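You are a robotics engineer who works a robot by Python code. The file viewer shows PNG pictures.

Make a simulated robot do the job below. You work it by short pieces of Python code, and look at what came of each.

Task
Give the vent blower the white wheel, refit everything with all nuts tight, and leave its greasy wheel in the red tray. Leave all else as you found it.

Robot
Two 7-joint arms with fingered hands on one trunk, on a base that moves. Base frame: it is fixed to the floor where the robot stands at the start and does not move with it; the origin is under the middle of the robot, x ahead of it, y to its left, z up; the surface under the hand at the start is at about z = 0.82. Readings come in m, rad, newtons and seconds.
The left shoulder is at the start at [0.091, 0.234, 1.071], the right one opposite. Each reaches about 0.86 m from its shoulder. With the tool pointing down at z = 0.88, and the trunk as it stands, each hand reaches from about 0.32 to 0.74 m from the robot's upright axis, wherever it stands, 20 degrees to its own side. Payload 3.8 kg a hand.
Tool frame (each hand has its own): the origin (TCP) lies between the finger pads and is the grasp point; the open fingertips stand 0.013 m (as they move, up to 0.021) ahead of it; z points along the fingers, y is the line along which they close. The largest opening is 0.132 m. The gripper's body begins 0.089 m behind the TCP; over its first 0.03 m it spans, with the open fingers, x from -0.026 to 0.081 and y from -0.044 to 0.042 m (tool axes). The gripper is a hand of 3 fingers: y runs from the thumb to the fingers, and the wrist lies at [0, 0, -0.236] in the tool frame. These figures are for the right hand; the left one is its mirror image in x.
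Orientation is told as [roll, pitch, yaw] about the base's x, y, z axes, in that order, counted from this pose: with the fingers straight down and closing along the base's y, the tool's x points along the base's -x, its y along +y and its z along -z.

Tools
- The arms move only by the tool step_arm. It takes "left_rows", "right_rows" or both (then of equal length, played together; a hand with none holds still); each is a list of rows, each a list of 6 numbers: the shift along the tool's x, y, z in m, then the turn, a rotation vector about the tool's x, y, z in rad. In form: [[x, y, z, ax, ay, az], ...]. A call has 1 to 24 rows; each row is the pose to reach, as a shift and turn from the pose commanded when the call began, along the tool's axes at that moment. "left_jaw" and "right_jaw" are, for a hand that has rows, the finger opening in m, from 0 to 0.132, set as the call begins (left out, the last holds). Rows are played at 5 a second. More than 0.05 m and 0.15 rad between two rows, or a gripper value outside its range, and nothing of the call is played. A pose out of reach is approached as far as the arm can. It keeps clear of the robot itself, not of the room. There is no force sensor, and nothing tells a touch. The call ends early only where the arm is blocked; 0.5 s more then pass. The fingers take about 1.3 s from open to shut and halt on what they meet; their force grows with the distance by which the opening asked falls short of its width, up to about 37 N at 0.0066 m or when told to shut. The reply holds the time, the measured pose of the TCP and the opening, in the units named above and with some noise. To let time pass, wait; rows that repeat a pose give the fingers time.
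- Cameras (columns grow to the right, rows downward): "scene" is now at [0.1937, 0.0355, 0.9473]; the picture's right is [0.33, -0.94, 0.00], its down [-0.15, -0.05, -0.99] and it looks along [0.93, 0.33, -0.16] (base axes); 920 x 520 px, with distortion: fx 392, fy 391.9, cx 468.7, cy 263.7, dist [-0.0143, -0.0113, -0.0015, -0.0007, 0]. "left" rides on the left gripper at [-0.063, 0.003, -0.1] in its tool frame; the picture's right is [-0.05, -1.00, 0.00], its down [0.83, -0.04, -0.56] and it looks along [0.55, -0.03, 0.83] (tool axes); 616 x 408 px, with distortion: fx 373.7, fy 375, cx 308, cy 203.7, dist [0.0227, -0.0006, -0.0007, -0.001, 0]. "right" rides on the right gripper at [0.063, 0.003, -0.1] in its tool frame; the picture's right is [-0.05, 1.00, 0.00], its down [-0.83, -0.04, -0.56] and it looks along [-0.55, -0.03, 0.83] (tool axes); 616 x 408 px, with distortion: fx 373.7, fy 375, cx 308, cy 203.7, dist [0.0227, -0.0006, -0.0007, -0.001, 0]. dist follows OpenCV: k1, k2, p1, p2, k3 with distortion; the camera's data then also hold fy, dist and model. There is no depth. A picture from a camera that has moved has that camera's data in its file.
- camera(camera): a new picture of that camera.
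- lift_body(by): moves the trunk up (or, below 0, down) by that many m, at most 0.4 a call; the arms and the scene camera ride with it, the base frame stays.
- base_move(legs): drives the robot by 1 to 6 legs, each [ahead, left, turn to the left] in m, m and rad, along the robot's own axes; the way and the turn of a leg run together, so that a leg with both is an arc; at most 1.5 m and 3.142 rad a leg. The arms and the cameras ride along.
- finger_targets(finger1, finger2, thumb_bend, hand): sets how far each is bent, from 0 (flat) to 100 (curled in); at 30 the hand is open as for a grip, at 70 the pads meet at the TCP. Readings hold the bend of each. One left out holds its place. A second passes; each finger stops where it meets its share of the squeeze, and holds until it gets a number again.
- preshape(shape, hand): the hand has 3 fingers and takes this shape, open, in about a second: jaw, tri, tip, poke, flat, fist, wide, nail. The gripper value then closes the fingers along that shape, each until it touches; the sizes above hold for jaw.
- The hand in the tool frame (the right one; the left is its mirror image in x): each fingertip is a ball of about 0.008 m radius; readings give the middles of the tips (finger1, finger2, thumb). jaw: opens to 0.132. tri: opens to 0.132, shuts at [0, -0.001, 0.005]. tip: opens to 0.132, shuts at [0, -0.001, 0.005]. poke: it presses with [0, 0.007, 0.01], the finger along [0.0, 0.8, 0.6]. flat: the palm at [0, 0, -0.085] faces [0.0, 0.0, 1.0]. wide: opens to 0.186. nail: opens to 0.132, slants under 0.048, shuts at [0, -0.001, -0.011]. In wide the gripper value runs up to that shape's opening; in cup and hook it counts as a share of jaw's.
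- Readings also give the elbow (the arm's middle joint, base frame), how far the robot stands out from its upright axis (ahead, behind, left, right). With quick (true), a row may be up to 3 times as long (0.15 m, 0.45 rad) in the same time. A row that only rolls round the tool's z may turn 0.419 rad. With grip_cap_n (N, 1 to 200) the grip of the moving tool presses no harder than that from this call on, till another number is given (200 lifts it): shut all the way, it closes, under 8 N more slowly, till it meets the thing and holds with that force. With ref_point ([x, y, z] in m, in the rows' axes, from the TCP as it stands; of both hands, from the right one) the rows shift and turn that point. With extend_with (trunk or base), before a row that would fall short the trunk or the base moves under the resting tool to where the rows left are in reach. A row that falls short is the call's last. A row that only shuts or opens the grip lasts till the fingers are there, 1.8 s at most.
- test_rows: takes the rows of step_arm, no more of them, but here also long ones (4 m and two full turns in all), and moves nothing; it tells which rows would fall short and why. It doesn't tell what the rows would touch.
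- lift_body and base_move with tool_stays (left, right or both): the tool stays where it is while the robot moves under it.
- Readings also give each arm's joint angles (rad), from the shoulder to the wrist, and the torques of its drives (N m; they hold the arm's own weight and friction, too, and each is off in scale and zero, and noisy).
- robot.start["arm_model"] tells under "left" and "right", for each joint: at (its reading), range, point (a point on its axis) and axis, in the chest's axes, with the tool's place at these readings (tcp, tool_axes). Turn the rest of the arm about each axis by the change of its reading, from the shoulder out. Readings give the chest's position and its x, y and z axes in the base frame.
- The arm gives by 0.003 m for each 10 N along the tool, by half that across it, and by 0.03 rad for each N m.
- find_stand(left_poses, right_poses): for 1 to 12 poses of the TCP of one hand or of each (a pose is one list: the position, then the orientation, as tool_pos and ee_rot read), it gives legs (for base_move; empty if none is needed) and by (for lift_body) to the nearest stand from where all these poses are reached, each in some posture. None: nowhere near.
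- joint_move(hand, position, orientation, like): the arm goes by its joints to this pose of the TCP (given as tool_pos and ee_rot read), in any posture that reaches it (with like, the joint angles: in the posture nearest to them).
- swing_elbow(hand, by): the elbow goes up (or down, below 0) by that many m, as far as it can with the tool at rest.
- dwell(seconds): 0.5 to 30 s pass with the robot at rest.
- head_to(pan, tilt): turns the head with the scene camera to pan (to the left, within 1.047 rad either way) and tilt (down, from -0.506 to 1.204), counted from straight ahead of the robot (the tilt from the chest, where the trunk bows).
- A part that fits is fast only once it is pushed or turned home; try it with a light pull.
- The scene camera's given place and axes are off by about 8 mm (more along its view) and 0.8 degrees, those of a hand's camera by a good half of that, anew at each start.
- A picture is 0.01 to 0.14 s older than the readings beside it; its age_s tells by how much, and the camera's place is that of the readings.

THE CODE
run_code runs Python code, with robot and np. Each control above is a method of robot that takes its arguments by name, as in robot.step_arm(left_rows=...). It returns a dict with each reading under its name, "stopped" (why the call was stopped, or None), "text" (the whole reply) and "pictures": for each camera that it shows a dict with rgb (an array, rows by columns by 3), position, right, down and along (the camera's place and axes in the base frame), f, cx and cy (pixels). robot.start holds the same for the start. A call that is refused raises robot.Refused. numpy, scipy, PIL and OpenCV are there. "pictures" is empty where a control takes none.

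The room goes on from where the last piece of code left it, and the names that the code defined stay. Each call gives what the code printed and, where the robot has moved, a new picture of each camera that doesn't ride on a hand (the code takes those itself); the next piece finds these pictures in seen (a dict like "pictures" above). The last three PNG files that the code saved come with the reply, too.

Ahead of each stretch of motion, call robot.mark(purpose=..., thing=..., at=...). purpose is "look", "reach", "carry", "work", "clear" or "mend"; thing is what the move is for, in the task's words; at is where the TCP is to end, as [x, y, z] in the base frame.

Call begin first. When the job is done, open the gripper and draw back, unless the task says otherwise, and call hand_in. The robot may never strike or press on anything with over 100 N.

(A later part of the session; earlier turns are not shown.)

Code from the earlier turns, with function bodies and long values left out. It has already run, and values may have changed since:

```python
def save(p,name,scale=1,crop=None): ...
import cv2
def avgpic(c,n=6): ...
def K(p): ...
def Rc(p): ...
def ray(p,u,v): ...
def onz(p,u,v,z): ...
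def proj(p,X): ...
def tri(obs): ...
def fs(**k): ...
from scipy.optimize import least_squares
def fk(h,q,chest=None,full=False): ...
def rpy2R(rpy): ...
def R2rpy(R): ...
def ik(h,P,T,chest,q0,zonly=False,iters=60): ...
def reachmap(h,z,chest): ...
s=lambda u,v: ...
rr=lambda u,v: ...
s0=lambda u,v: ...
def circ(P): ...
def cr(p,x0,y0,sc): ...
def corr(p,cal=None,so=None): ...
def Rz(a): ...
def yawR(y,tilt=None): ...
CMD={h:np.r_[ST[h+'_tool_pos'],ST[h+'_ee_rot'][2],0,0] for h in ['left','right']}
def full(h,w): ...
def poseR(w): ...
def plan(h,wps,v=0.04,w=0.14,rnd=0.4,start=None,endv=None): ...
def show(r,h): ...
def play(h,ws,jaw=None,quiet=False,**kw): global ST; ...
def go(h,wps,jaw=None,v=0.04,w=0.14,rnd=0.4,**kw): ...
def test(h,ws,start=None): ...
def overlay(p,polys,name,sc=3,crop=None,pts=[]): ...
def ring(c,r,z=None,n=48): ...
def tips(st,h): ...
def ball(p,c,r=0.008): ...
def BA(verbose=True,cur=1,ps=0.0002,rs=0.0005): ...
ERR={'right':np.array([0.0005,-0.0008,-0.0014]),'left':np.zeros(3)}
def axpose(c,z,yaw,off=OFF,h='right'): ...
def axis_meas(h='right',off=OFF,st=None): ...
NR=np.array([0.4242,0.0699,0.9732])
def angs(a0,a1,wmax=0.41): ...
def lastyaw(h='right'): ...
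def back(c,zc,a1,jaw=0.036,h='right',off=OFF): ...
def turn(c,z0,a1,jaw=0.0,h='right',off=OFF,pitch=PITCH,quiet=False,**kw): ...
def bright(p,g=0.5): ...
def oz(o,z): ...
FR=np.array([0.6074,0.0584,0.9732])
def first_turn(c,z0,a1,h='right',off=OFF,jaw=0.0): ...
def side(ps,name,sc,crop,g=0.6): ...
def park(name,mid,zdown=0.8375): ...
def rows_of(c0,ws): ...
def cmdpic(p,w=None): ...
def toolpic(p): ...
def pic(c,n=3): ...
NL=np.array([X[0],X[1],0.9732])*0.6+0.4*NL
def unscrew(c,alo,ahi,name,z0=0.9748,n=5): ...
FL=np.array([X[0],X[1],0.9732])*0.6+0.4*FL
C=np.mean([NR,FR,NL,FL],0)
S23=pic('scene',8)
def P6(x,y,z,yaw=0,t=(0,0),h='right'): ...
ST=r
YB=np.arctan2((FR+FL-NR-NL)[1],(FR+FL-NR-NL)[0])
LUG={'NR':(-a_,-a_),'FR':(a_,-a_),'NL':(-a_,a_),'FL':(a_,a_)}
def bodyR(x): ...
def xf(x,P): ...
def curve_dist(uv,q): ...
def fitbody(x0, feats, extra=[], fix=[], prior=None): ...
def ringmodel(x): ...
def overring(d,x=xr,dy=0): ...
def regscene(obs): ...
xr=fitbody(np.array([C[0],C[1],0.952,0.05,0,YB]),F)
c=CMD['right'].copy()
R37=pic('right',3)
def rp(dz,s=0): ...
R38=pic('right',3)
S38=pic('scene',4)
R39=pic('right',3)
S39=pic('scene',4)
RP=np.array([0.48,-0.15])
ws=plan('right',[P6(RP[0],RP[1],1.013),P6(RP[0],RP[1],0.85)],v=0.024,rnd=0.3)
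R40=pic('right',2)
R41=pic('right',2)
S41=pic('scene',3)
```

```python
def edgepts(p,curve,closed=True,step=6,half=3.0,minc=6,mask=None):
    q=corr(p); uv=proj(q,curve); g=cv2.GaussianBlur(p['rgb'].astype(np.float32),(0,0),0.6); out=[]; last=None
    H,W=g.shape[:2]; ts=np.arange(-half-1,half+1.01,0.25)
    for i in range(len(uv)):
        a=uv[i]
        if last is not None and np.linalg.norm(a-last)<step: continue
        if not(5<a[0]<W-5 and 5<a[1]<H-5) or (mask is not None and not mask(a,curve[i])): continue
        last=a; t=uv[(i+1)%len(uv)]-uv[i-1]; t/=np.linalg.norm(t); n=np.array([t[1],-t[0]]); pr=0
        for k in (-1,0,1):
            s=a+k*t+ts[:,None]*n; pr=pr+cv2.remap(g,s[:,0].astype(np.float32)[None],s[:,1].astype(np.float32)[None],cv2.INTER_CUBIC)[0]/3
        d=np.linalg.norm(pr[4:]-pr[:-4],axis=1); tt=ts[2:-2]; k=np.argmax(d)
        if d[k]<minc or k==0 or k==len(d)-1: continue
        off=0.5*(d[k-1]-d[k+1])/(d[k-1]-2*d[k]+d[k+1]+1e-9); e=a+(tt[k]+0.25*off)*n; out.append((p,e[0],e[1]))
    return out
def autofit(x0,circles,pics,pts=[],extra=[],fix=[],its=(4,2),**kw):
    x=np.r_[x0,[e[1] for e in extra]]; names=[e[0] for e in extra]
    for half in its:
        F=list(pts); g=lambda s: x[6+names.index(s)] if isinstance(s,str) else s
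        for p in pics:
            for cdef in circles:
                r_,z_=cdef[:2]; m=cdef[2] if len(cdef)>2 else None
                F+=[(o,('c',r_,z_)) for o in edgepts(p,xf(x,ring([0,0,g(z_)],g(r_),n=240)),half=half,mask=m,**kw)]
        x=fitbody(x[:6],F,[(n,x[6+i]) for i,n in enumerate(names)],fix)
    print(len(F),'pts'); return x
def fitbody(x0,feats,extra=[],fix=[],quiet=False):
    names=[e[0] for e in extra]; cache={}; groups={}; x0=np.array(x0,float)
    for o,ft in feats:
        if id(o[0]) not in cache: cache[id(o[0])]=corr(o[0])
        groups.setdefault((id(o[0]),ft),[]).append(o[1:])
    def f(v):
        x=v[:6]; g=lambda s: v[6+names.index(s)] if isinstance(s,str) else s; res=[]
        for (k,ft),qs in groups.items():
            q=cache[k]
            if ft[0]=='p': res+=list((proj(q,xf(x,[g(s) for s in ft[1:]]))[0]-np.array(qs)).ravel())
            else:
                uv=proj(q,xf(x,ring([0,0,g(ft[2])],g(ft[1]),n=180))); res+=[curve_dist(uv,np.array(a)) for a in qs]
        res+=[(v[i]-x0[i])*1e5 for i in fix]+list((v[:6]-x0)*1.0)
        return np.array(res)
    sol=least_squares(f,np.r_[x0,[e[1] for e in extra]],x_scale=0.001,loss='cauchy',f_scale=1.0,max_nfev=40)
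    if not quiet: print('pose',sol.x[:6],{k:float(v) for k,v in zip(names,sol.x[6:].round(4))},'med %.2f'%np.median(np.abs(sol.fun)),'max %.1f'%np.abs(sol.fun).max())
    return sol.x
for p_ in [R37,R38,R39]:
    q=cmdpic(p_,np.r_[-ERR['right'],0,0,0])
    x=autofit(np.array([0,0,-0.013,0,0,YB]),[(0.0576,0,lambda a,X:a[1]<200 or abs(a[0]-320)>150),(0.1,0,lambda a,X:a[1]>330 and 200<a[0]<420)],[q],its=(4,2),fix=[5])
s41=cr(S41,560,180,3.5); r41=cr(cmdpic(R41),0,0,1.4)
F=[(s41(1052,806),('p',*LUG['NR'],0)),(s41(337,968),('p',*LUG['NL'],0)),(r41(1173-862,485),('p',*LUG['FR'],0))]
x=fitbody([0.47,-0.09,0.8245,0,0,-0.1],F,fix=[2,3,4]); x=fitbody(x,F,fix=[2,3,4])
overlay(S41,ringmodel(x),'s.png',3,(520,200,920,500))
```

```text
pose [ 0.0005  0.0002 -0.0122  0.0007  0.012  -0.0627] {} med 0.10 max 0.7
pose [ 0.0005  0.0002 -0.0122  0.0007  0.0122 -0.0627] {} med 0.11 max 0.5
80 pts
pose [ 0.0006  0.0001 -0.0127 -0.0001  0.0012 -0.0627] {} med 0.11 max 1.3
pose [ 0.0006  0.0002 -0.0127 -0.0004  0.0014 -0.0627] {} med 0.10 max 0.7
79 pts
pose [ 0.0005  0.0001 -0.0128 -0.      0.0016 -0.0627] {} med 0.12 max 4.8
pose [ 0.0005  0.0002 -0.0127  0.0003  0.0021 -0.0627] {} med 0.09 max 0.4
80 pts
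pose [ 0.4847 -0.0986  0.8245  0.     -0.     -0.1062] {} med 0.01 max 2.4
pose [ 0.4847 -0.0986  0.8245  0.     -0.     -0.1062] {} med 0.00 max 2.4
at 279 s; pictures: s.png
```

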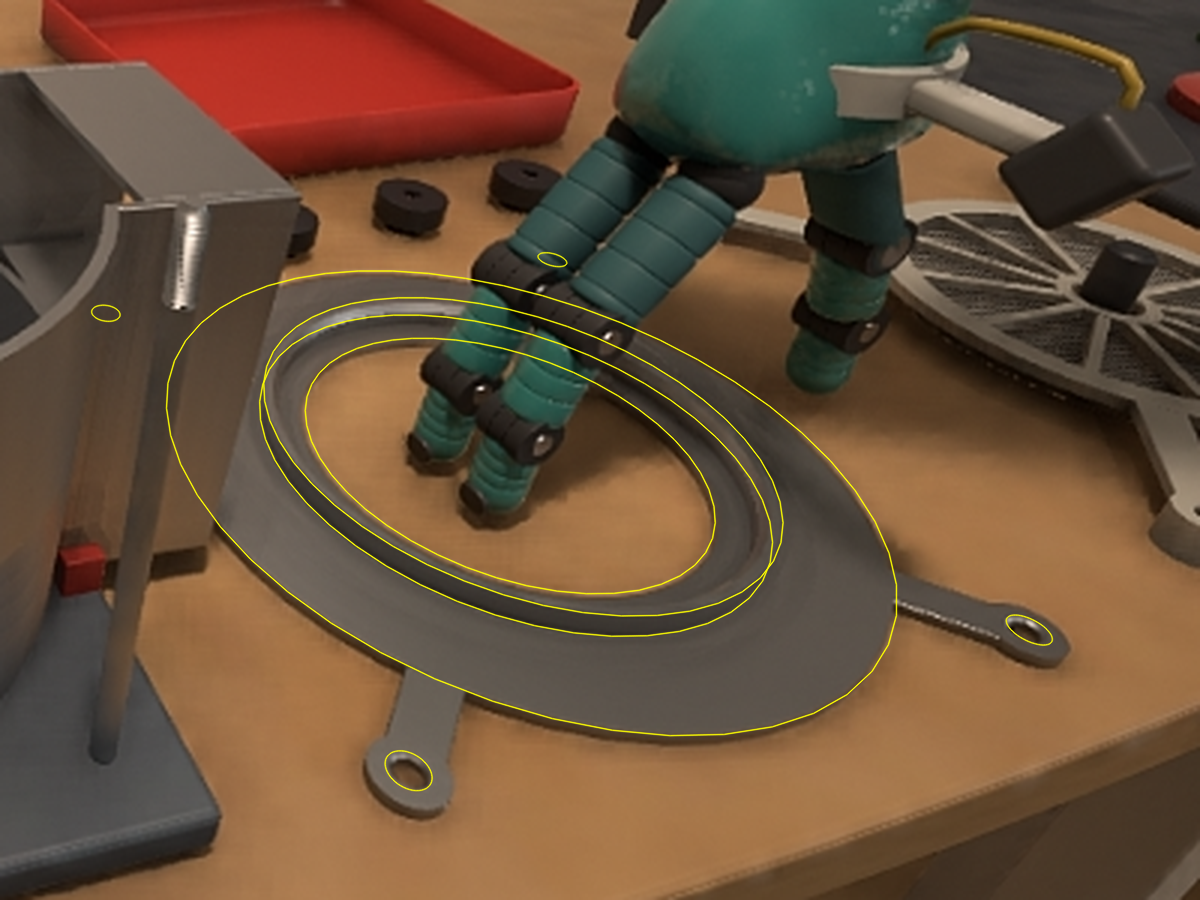

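```python
XRING=x.copy()
robot.mark(purpose='mend',thing='housing',at=[0.521,0.235,0.948])
go('right',[P6(0.48,-0.15,0.98),P6(0.49,-0.08,1.03)],grip_cap_n=200)
r=robot.preshape(shape='jaw',hand='right'); ST=r
go('right',[P6(0.515,0.16,1.06)],jaw=0.05)
R42=pic('right',4);S42=pic('scene',6)
save(bright(S42,0.75),'s.png',3,(120,150,660,520));save(bright(R42,0.7),'r.png',2.5)
```

```text
t 280.6 right [ 0.4896 -0.0787  1.0296] [-0.004, 0.0, -0.003] err mm [-0.3  1.3 -0.8] rot [-0.004  0.    -0.003] gap 0.124 q [1.67, 1.443, -1.368, 2.032, 1.817, -1.499, -0.63] tq [12.06, 3.01, 7.2, -1.81, 0.1, 0.29, -0.15]  
t 283.5 right [0.515  0.1607 1.0595] [-0.004, 0.0, -0.003] err mm [ 0.1  0.7 -0.9] rot [-0.004  0.    -0.003] gap 0.0412 q [1.894, 0.768, -1.36, 1.716, 1.861, -1.55, -0.227] tq [15.47, 3.55, 7.25, -1.9, 0.0, 0.34, -0.05]
at 284 s; pictures: scene, s.png, r.png
```

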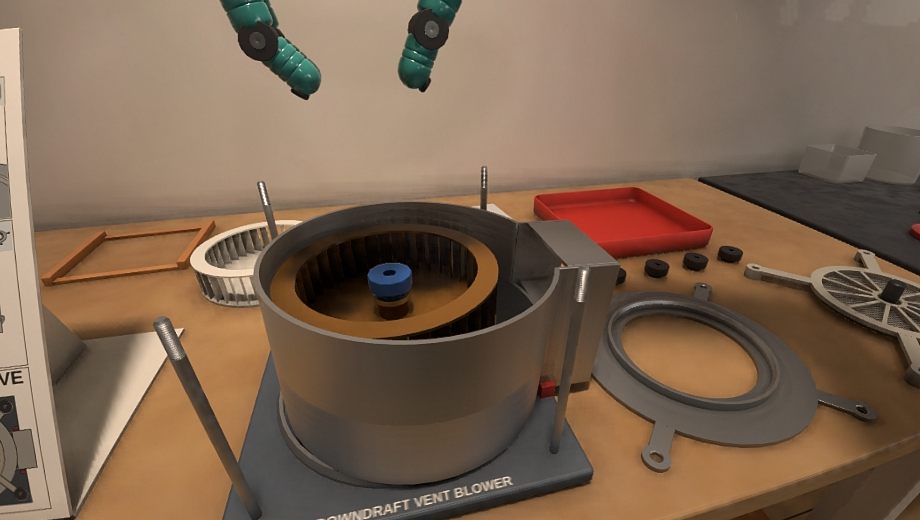

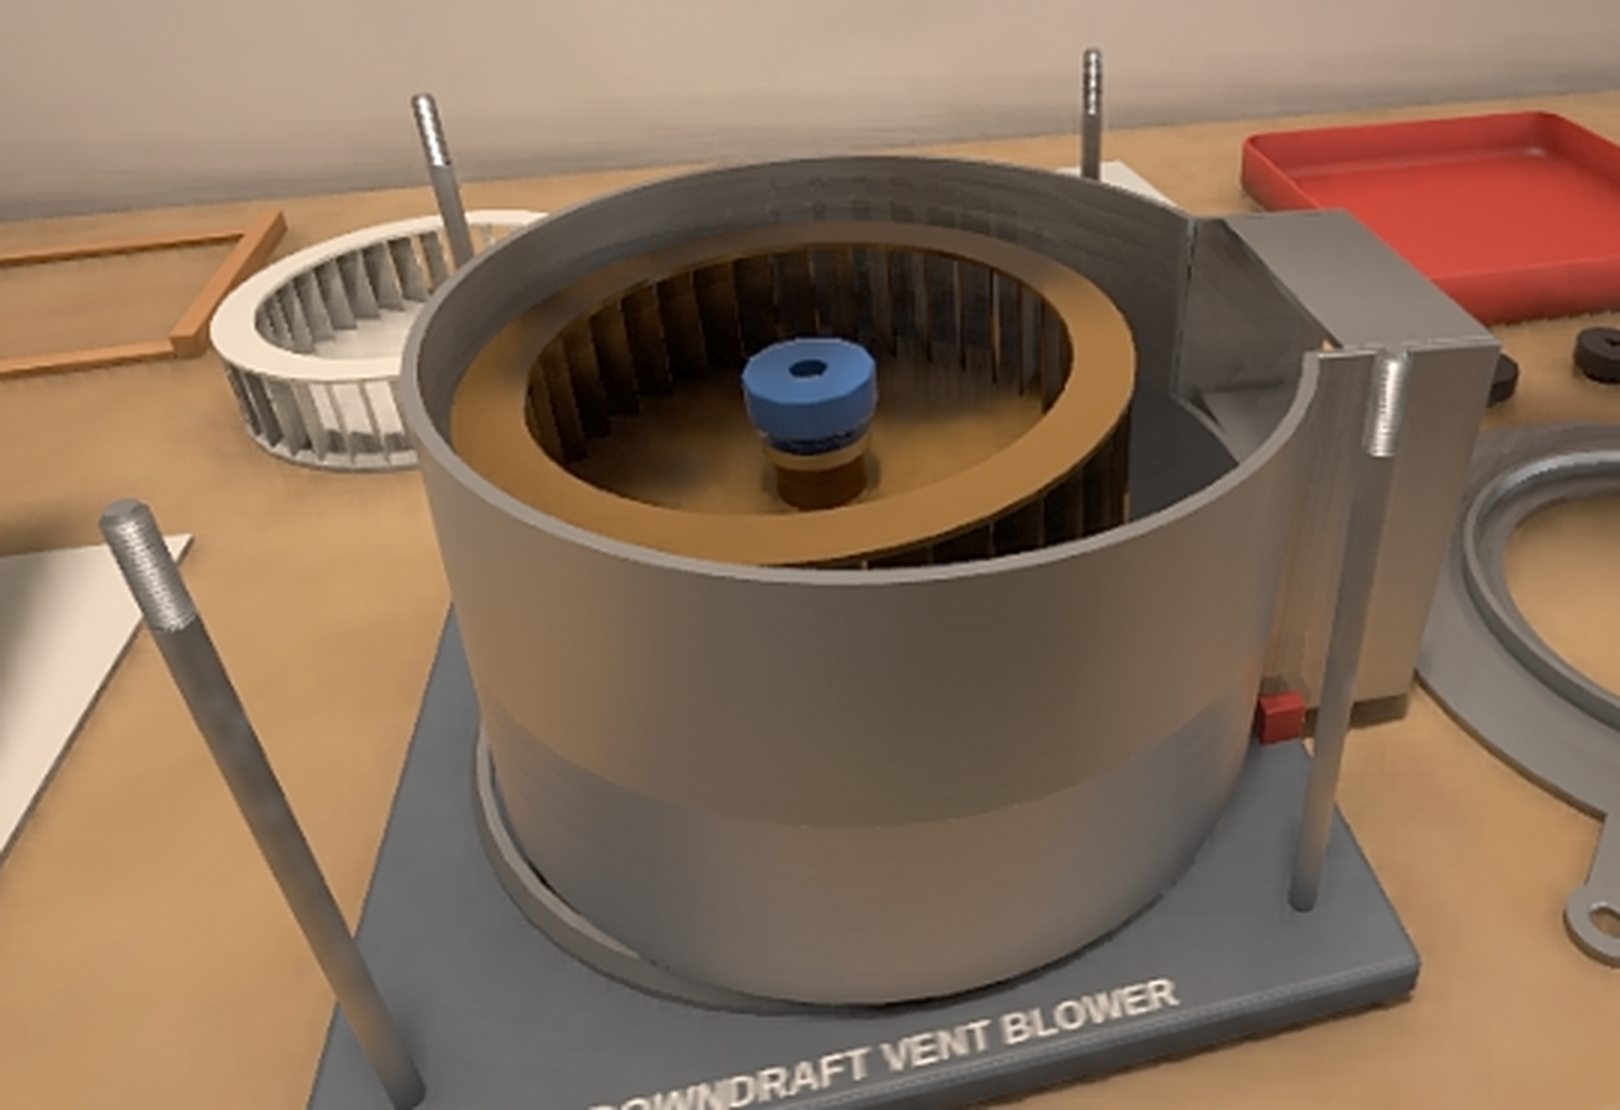

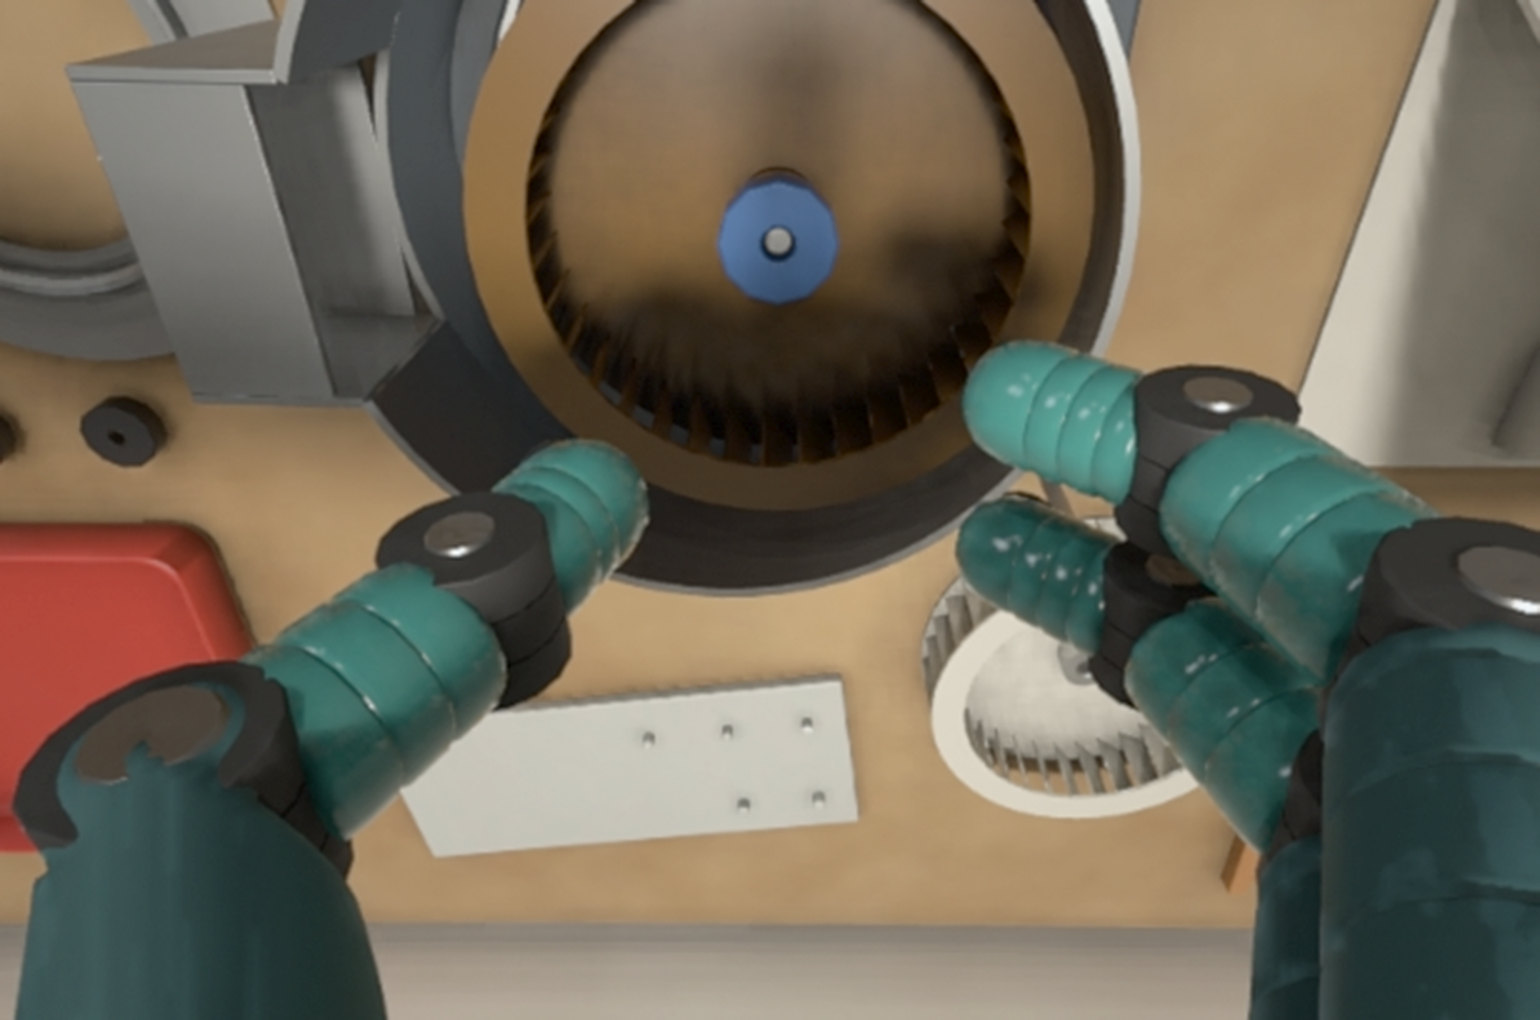

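```python
print(ST['right_fingertips'],ST['right_bend'],ST['right_shape'])
s42=cr(S42,120,150,3); q42=cmdpic(R42); r42=cr(q42,0,0,2.5)
regscene([(s42(123,511),NL),(s42(1392,354),NR),(s42(423,98),FL),(s42(1093,51),FR)])
F=[(s42(*uv),('c','ro',0)) for uv in [(402,380),(450,490),(600,557),(860,584),(1100,548),(1270,470),(870,155),(600,193),(1100,178),(450,275)]]
F+=[(s42(*uv),('c','ri',0)) for uv in [(415,380),(860,570),(1100,535),(600,543)]]
F+=[(r42(*uv),('c','ro',0)) for uv in [(1140,170),(1120,320),(730,597),(900,567),(400,450),(1108,10)]]
F+=[(r42(*uv),('c','ri',0)) for uv in [(1125,170),(730,588)]]
F+=[(s42(*uv),('c','ro','h')) for uv in [(860,1003),(700,977),(1050,965),(560,895)]]
xh=fitbody([C[0],C[1]-0.014,0.946,0.044,0,0],F,[('ro',0.097),('ri',0.094),('h',-0.105)],fix=[5])
F=[(s42(*uv),('c','ro',0)) for uv in [(451,425),(1136,365),(800,562),(860,223),(1030,500)]]+[(s42(*uv),('c','ri',0)) for uv in [(524,405),(1072,350),(780,517),(850,244)]]
F+=[(r42(*uv),('c','ro',0)) for uv in [(463,190),(1094,180),(780,511),(520,400)]]+[(r42(*uv),('c','ri',0)) for uv in [(526,200),(1031,200),(780,465)]]
xw=fitbody([C[0],C[1],0.93,0,0,0],F,[('ro',0.073),('ri',0.058)],fix=[3,4,5])
F=[(s42(807,368),('p',0,0,0)),(r42(778,242),('p',0,0,0))]+[(s42(*uv),('c','r',0)) for uv in [(742,380),(875,365),(810,338),(810,403)]]+[(r42(*uv),('c','r',0)) for uv in [(719,242),(839,242),(778,303)]]+[(s42(812,435),('c','r','h'))]
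xb=fitbody([C[0],C[1],0.925,0,0,0],F,[('r',0.0135),('h',-0.01)],fix=[3,4,5])
print('locating rim',[oz(s42(*uv),0.835)[:2]-C[:2] for uv in [(475,790),(560,948),(700,1000)]],'base top',tri([(corr(o[0]),o[1],o[2]) for o in [s42(1303,910),s0(888,828)]]))
overlay(bright(S42,0.6),[xf(xh,ring([0,0,0],xh[6])),xf(xh,ring([0,0,xh[8]],xh[6])),xf(xw,ring([0,0,0],xw[6])),xf(xb,ring([0,0,0],xb[6])),ring(C,0.093,0.833),ring(C,0.093,0.839)],'s.png',4.5,(240,190,600,500))
```

```text
[[0.0123, 0.0256, 0.0038], [-0.012, 0.0269, 0.0042], [0.0, -0.028, 0.0033]] [60.0, 59.0, 57.0] jaw
reg [ 0.0001 -0.0005 -0.0008  0.0006  0.0001 -0.0025] [-0.   0.3 -0.1 -0.4 -0.  -0.3  0.2  0.4]
pose [ 0.521   0.1393  0.9453  0.044  -0.0082 -0.    ] {'ro': 0.098, 'ri': 0.0949, 'h': -0.1093} med 0.68 max 4.0
pose [0.5221 0.1564 0.9335 0.     0.     0.    ] {'ro': 0.0754, 'ri': 0.0608} med 0.07 max 6.1
pose [ 0.5215  0.1567  0.93    0.     -0.     -0.    ] {'r': 0.015, 'h': -0.0085} med 0.04 max 0.6
locating rim [array([-0.014 ,  0.0921]), array([-0.0633,  0.0703]), array([-0.0835,  0.0424])] base top (array([0.422 , 0.0697, 0.8325]), [0.00033758456104862193, 0.0003375845610486277])
at 284 s; pictures: s.png
```

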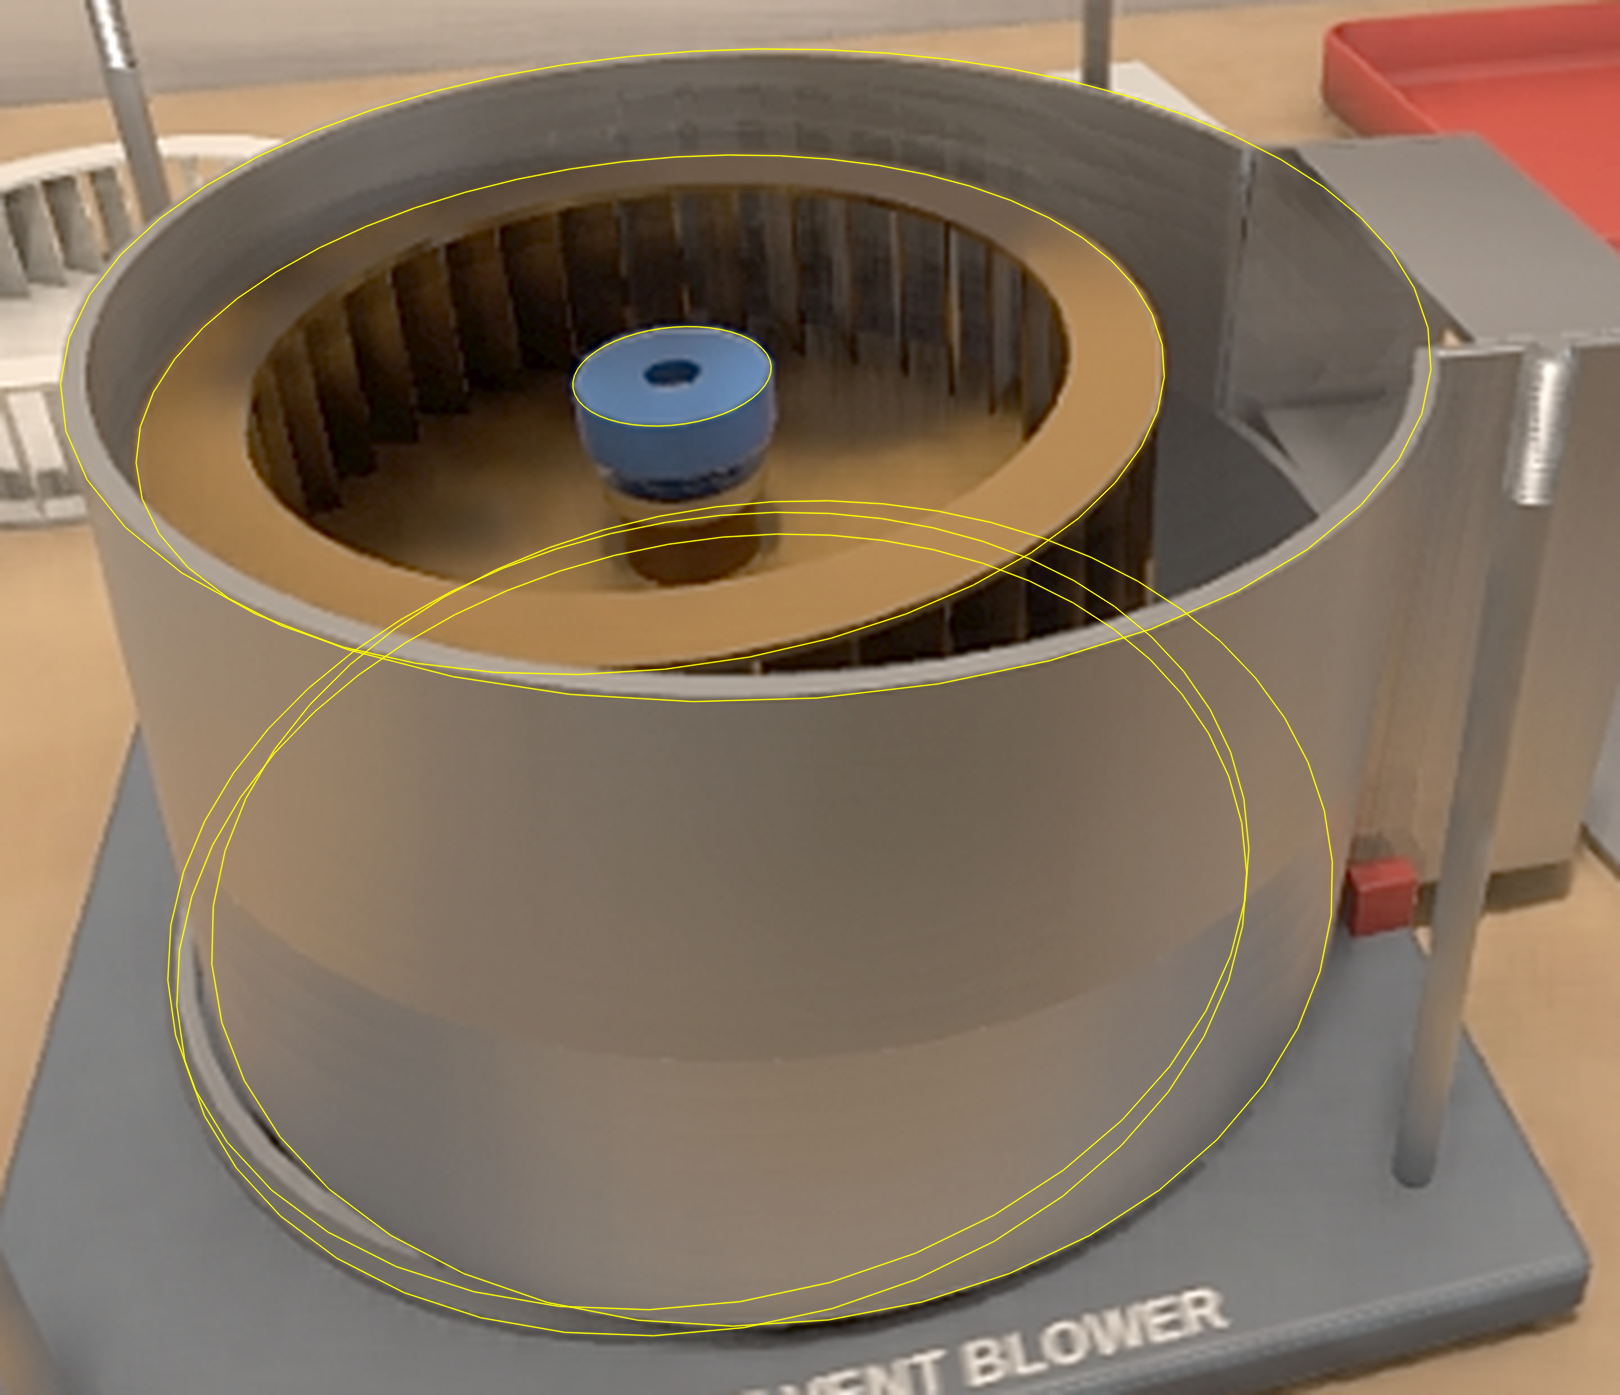

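```python
HX=0.527
go('right',[P6(HX,0.2355,1.01),P6(HX,0.2355,0.9495)],jaw=0.024,v=0.025)
print(ST['right_fingertips'])
S43=pic('scene',3);R43=pic('right',3)
side([R43],'r.png',3,(130,60,530,340),0.8);save(bright(S43,0.75),'s.png',5,(170,170,400,330))
```

```text
t 285.7 right [0.5283 0.236  0.9503] [-0.002, 0.0, -0.003] err mm [1.4 0.5 0.4] rot [-0.002  0.    -0.003] gap 0.0245 q [1.773, 0.485, -1.466, 1.524, 1.696, -1.403, -0.187] tq [16.87, 4.13, 7.25, -0.49, 0.07, 0.22, -0.04]  
[[0.0119, 0.0198, 0.0048], [-0.0126, 0.0203, 0.0051], [-0.0002, -0.021, 0.0038]]
at 286 s; pictures: scene, r.png, s.png
```

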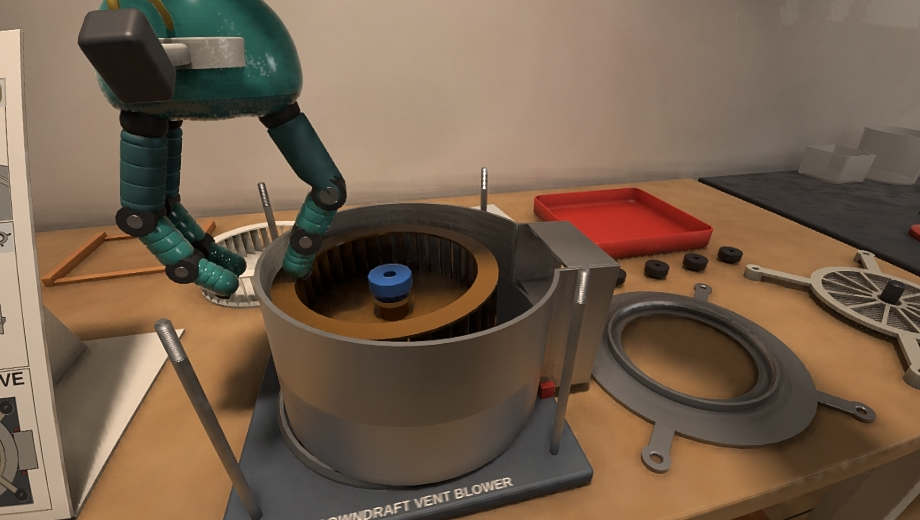

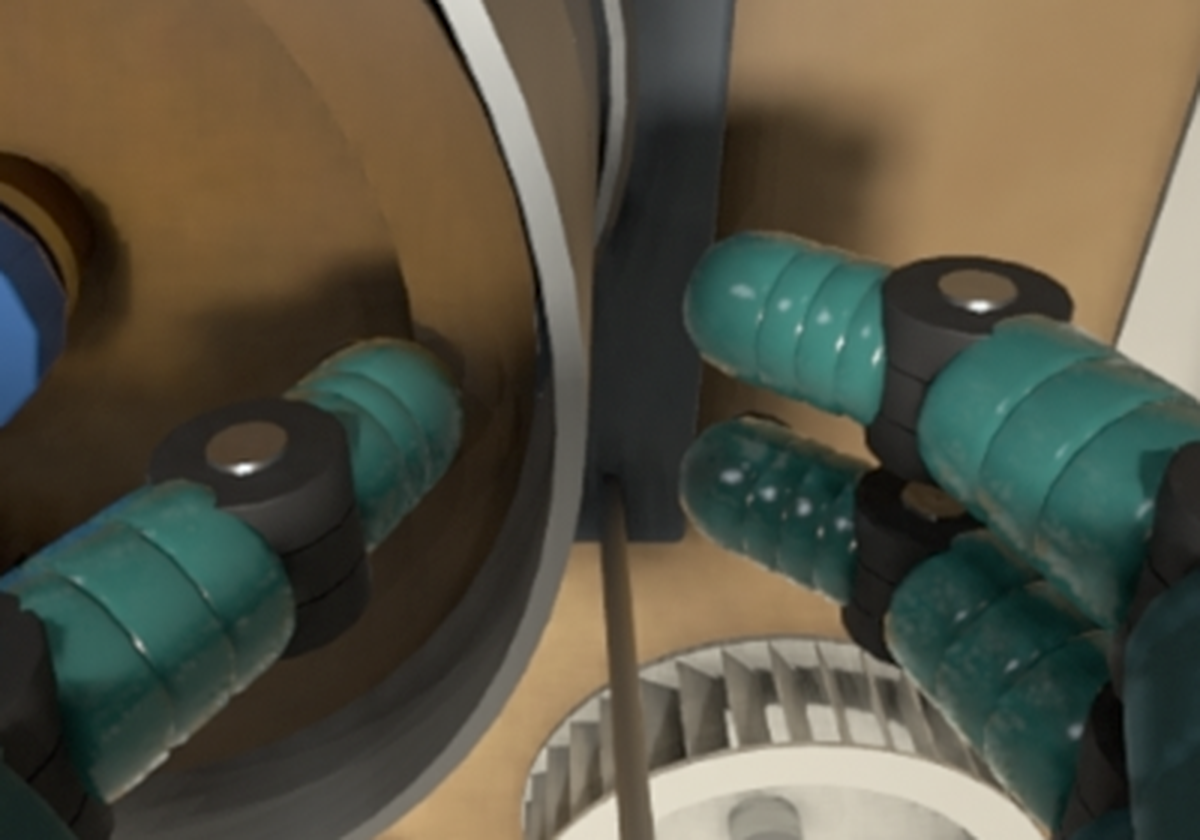

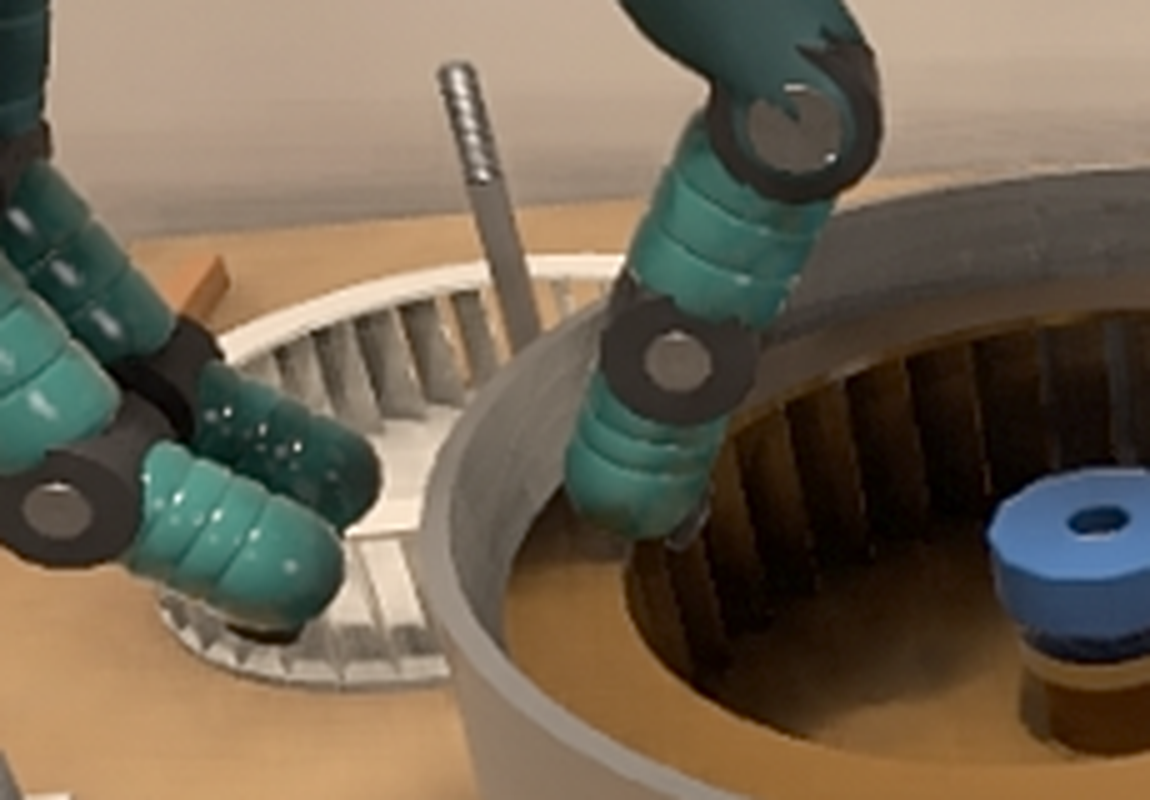

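```python
c=CMD['right'].copy()
play('right',[c,c],jaw=0.0,grip_cap_n=14); print(ST['right_fingertips'])
S44=pic('scene',2)
play('right',[P6(HX+0.06*dy,0.2355+dy,0.9495+dz) for dy,dz in [(0.0005,0.0015),(0.002,0.002),(0.004,0.002),(0.006,0.002),(0.008,0.002),(0.010,0.002),(0.012,0.0015),(0.013,0.001)]]); print(ST['right_fingertips'])
S45=pic('scene',3);R45=pic('right',3)
save(bright(S44,0.75),'s0.png',2.6,(150,170,660,520));save(bright(S45,0.75),'s.png',2.6,(150,170,660,520));side([R45],'r.png',3,(130,0,530,340),0.8)
```

```text
t 287.3 right [0.5282 0.2365 0.9504] [-0.002, 0.0, -0.003] err mm [1.3 1.  0.5] rot [-0.002  0.    -0.003] gap 0.003 q [1.775, 0.485, -1.466, 1.524, 1.696, -1.401, -0.185] tq [16.51, 5.03, 7.3, -1.08, -0.01, -0.14, -0.11]  
[[0.0117, 0.0075, 0.0051], [-0.0119, 0.0047, 0.0042], [-0.0002, -0.0086, 0.0018]]
t 289.1 right [0.5287 0.2493 0.9505] [-0.002, 0.0, -0.003] err mm [ 1.   0.8 -0.4] rot [-0.002  0.    -0.003] gap 0.0022 q [1.78, 0.447, -1.461, 1.482, 1.698, -1.408, -0.187] tq [17.62, 3.71, 8.2, -1.32, -0.01, 0.33, -0.16]  
[[0.0124, 0.0066, 0.0055], [-0.0119, 0.0047, 0.0042], [0.0, -0.0087, 0.0017]]
at 289 s; pictures: scene, s0.png, s.png, r.png
```

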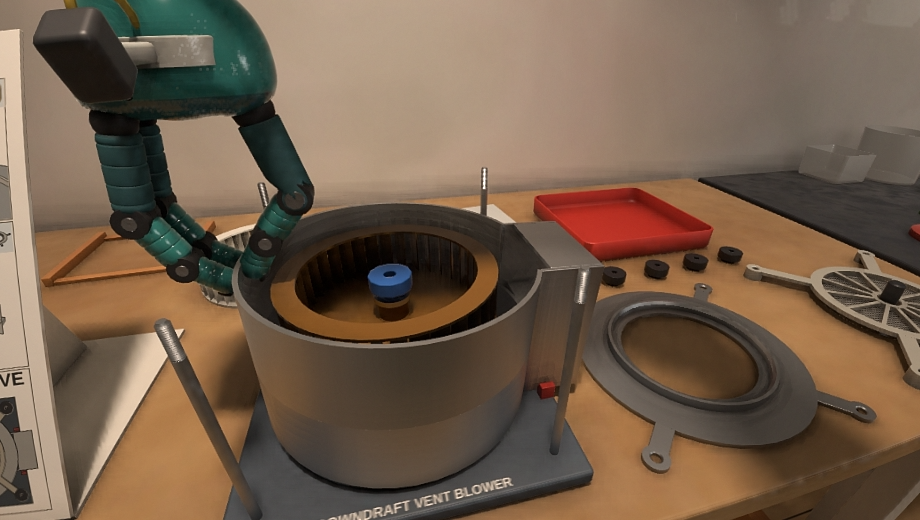

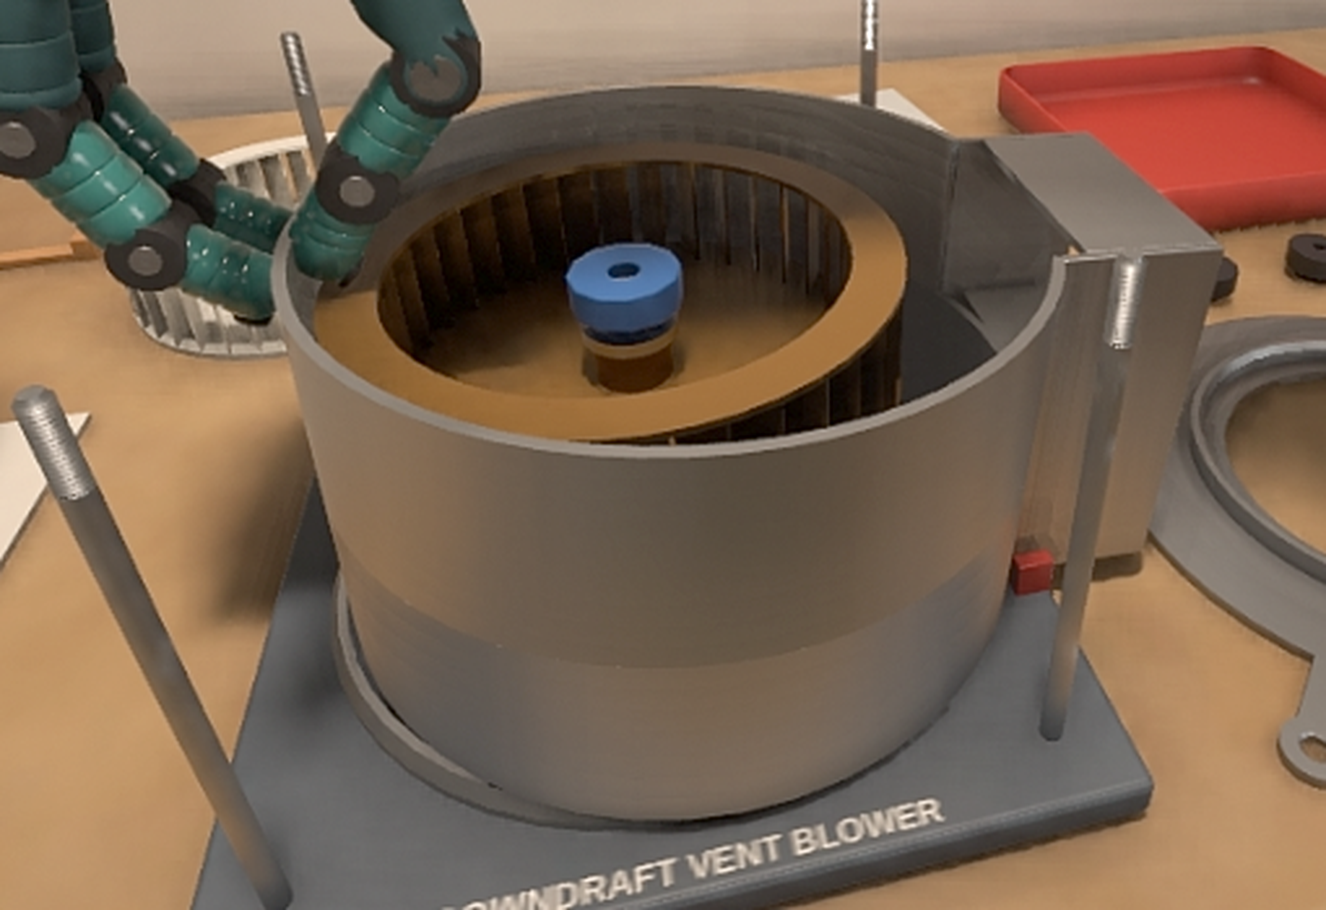

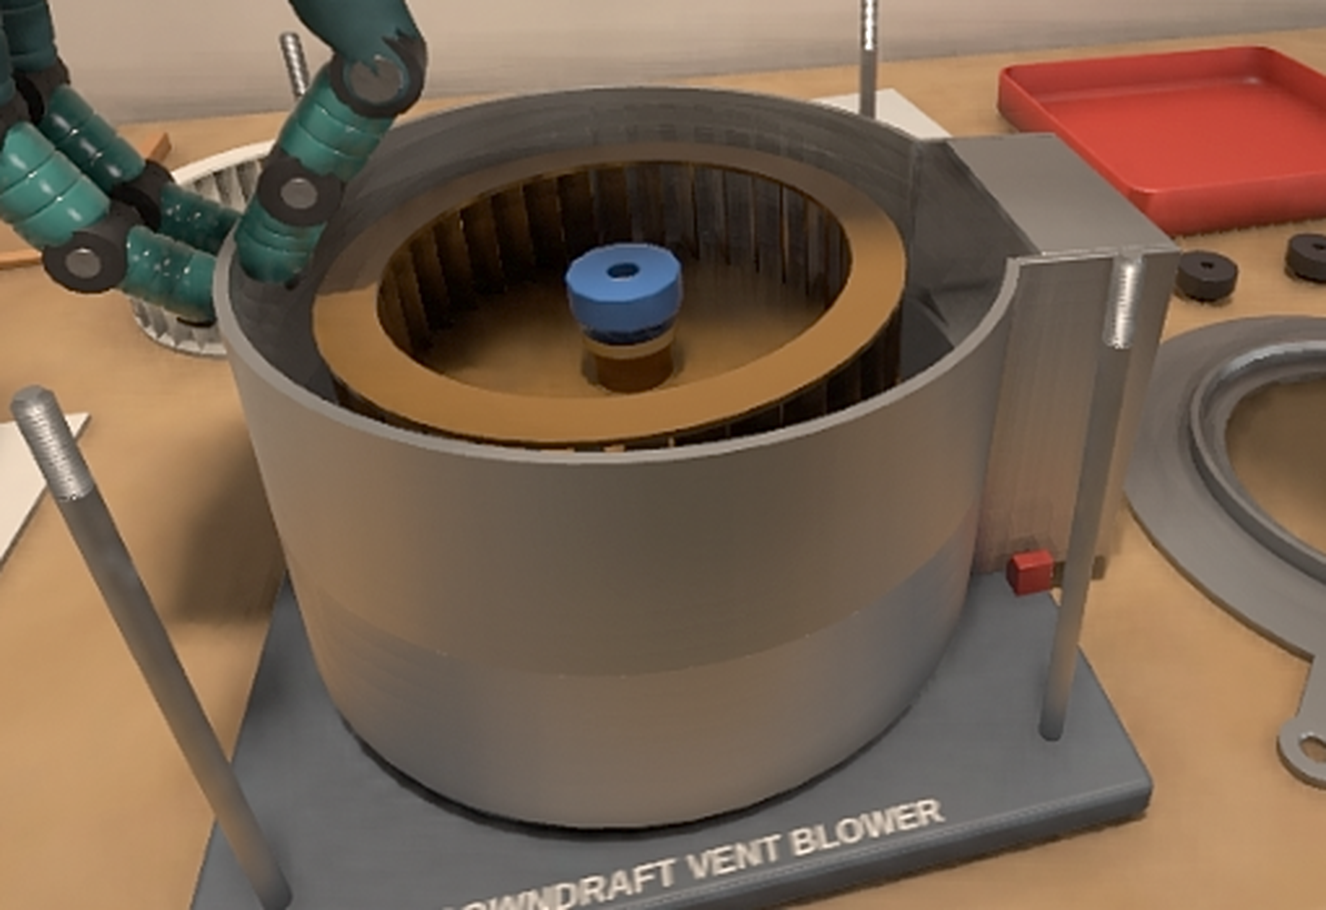

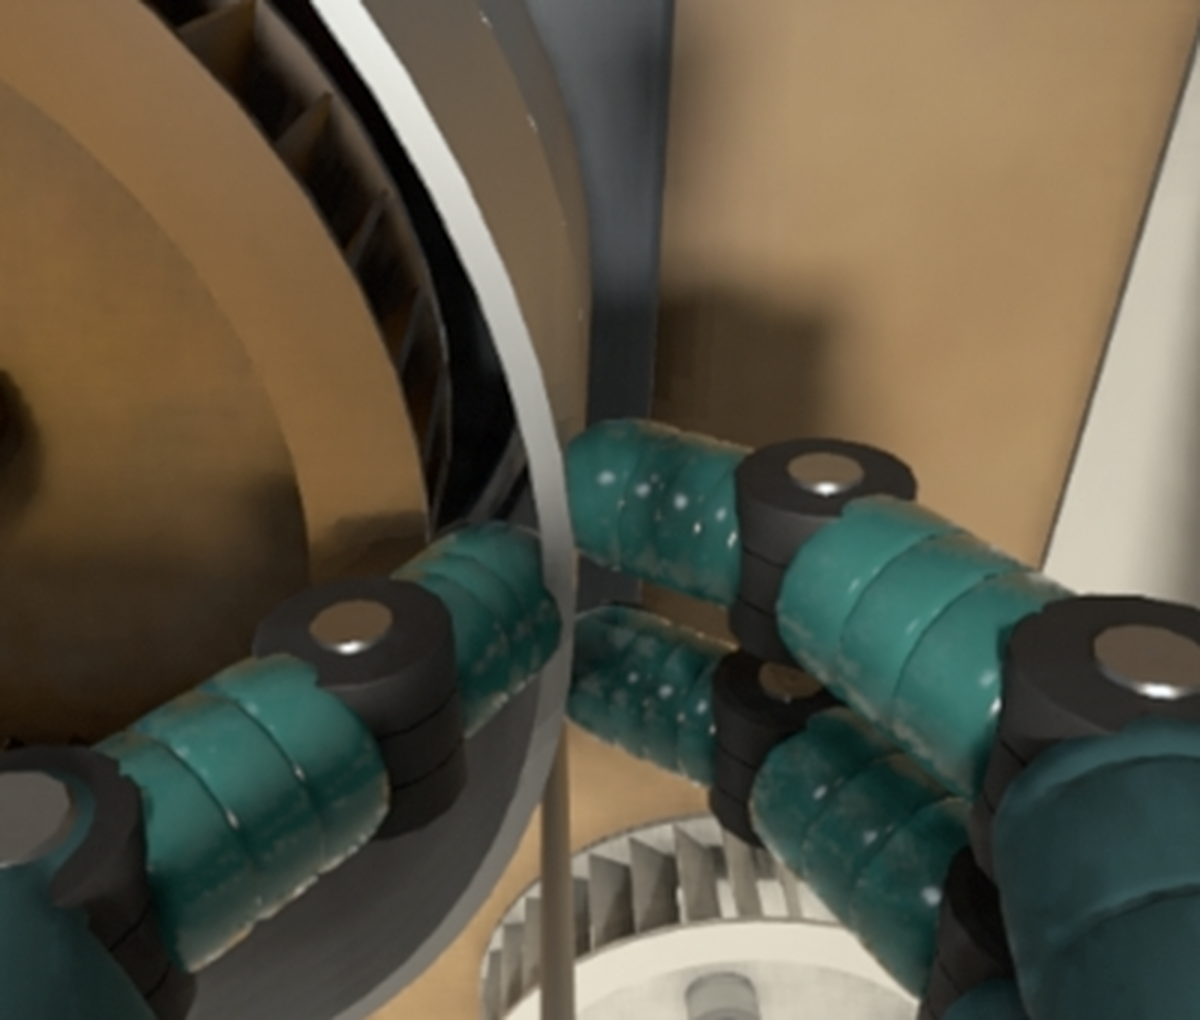

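```python
play('right',[P6(HX+0.06*dy,0.2355+dy,0.9495+dz) for dy,dz in [(0.0138,-0.0005),(0.0148,-0.0025),(0.0157,-0.0045),(0.0165,-0.0065),(0.0172,-0.008),(0.0175,-0.009)]]); print(ST['right_fingertips'])
S46=pic('scene',3)
save(bright(S23,0.75),'s0.png',2.6,(150,170,660,520));save(bright(S46,0.75),'s.png',2.6,(150,170,660,520))
```

```text
t 291.2 right [0.5277 0.2518 0.9401] [-0.002, 0.0, -0.003] err mm [-0.3 -1.2 -0.8] rot [-0.002  0.    -0.003] gap 0.0022 q [1.768, 0.428, -1.468, 1.468, 1.684, -1.398, -0.185] tq [17.36, 4.7, 7.67, -1.14, 0.05, 0.02, -0.14]  
[[0.0124, 0.0066, 0.0055], [-0.0119, 0.0047, 0.0042], [0.0, -0.0087, 0.0017]]
at 291 s; pictures: scene, s0.png, s.png
```

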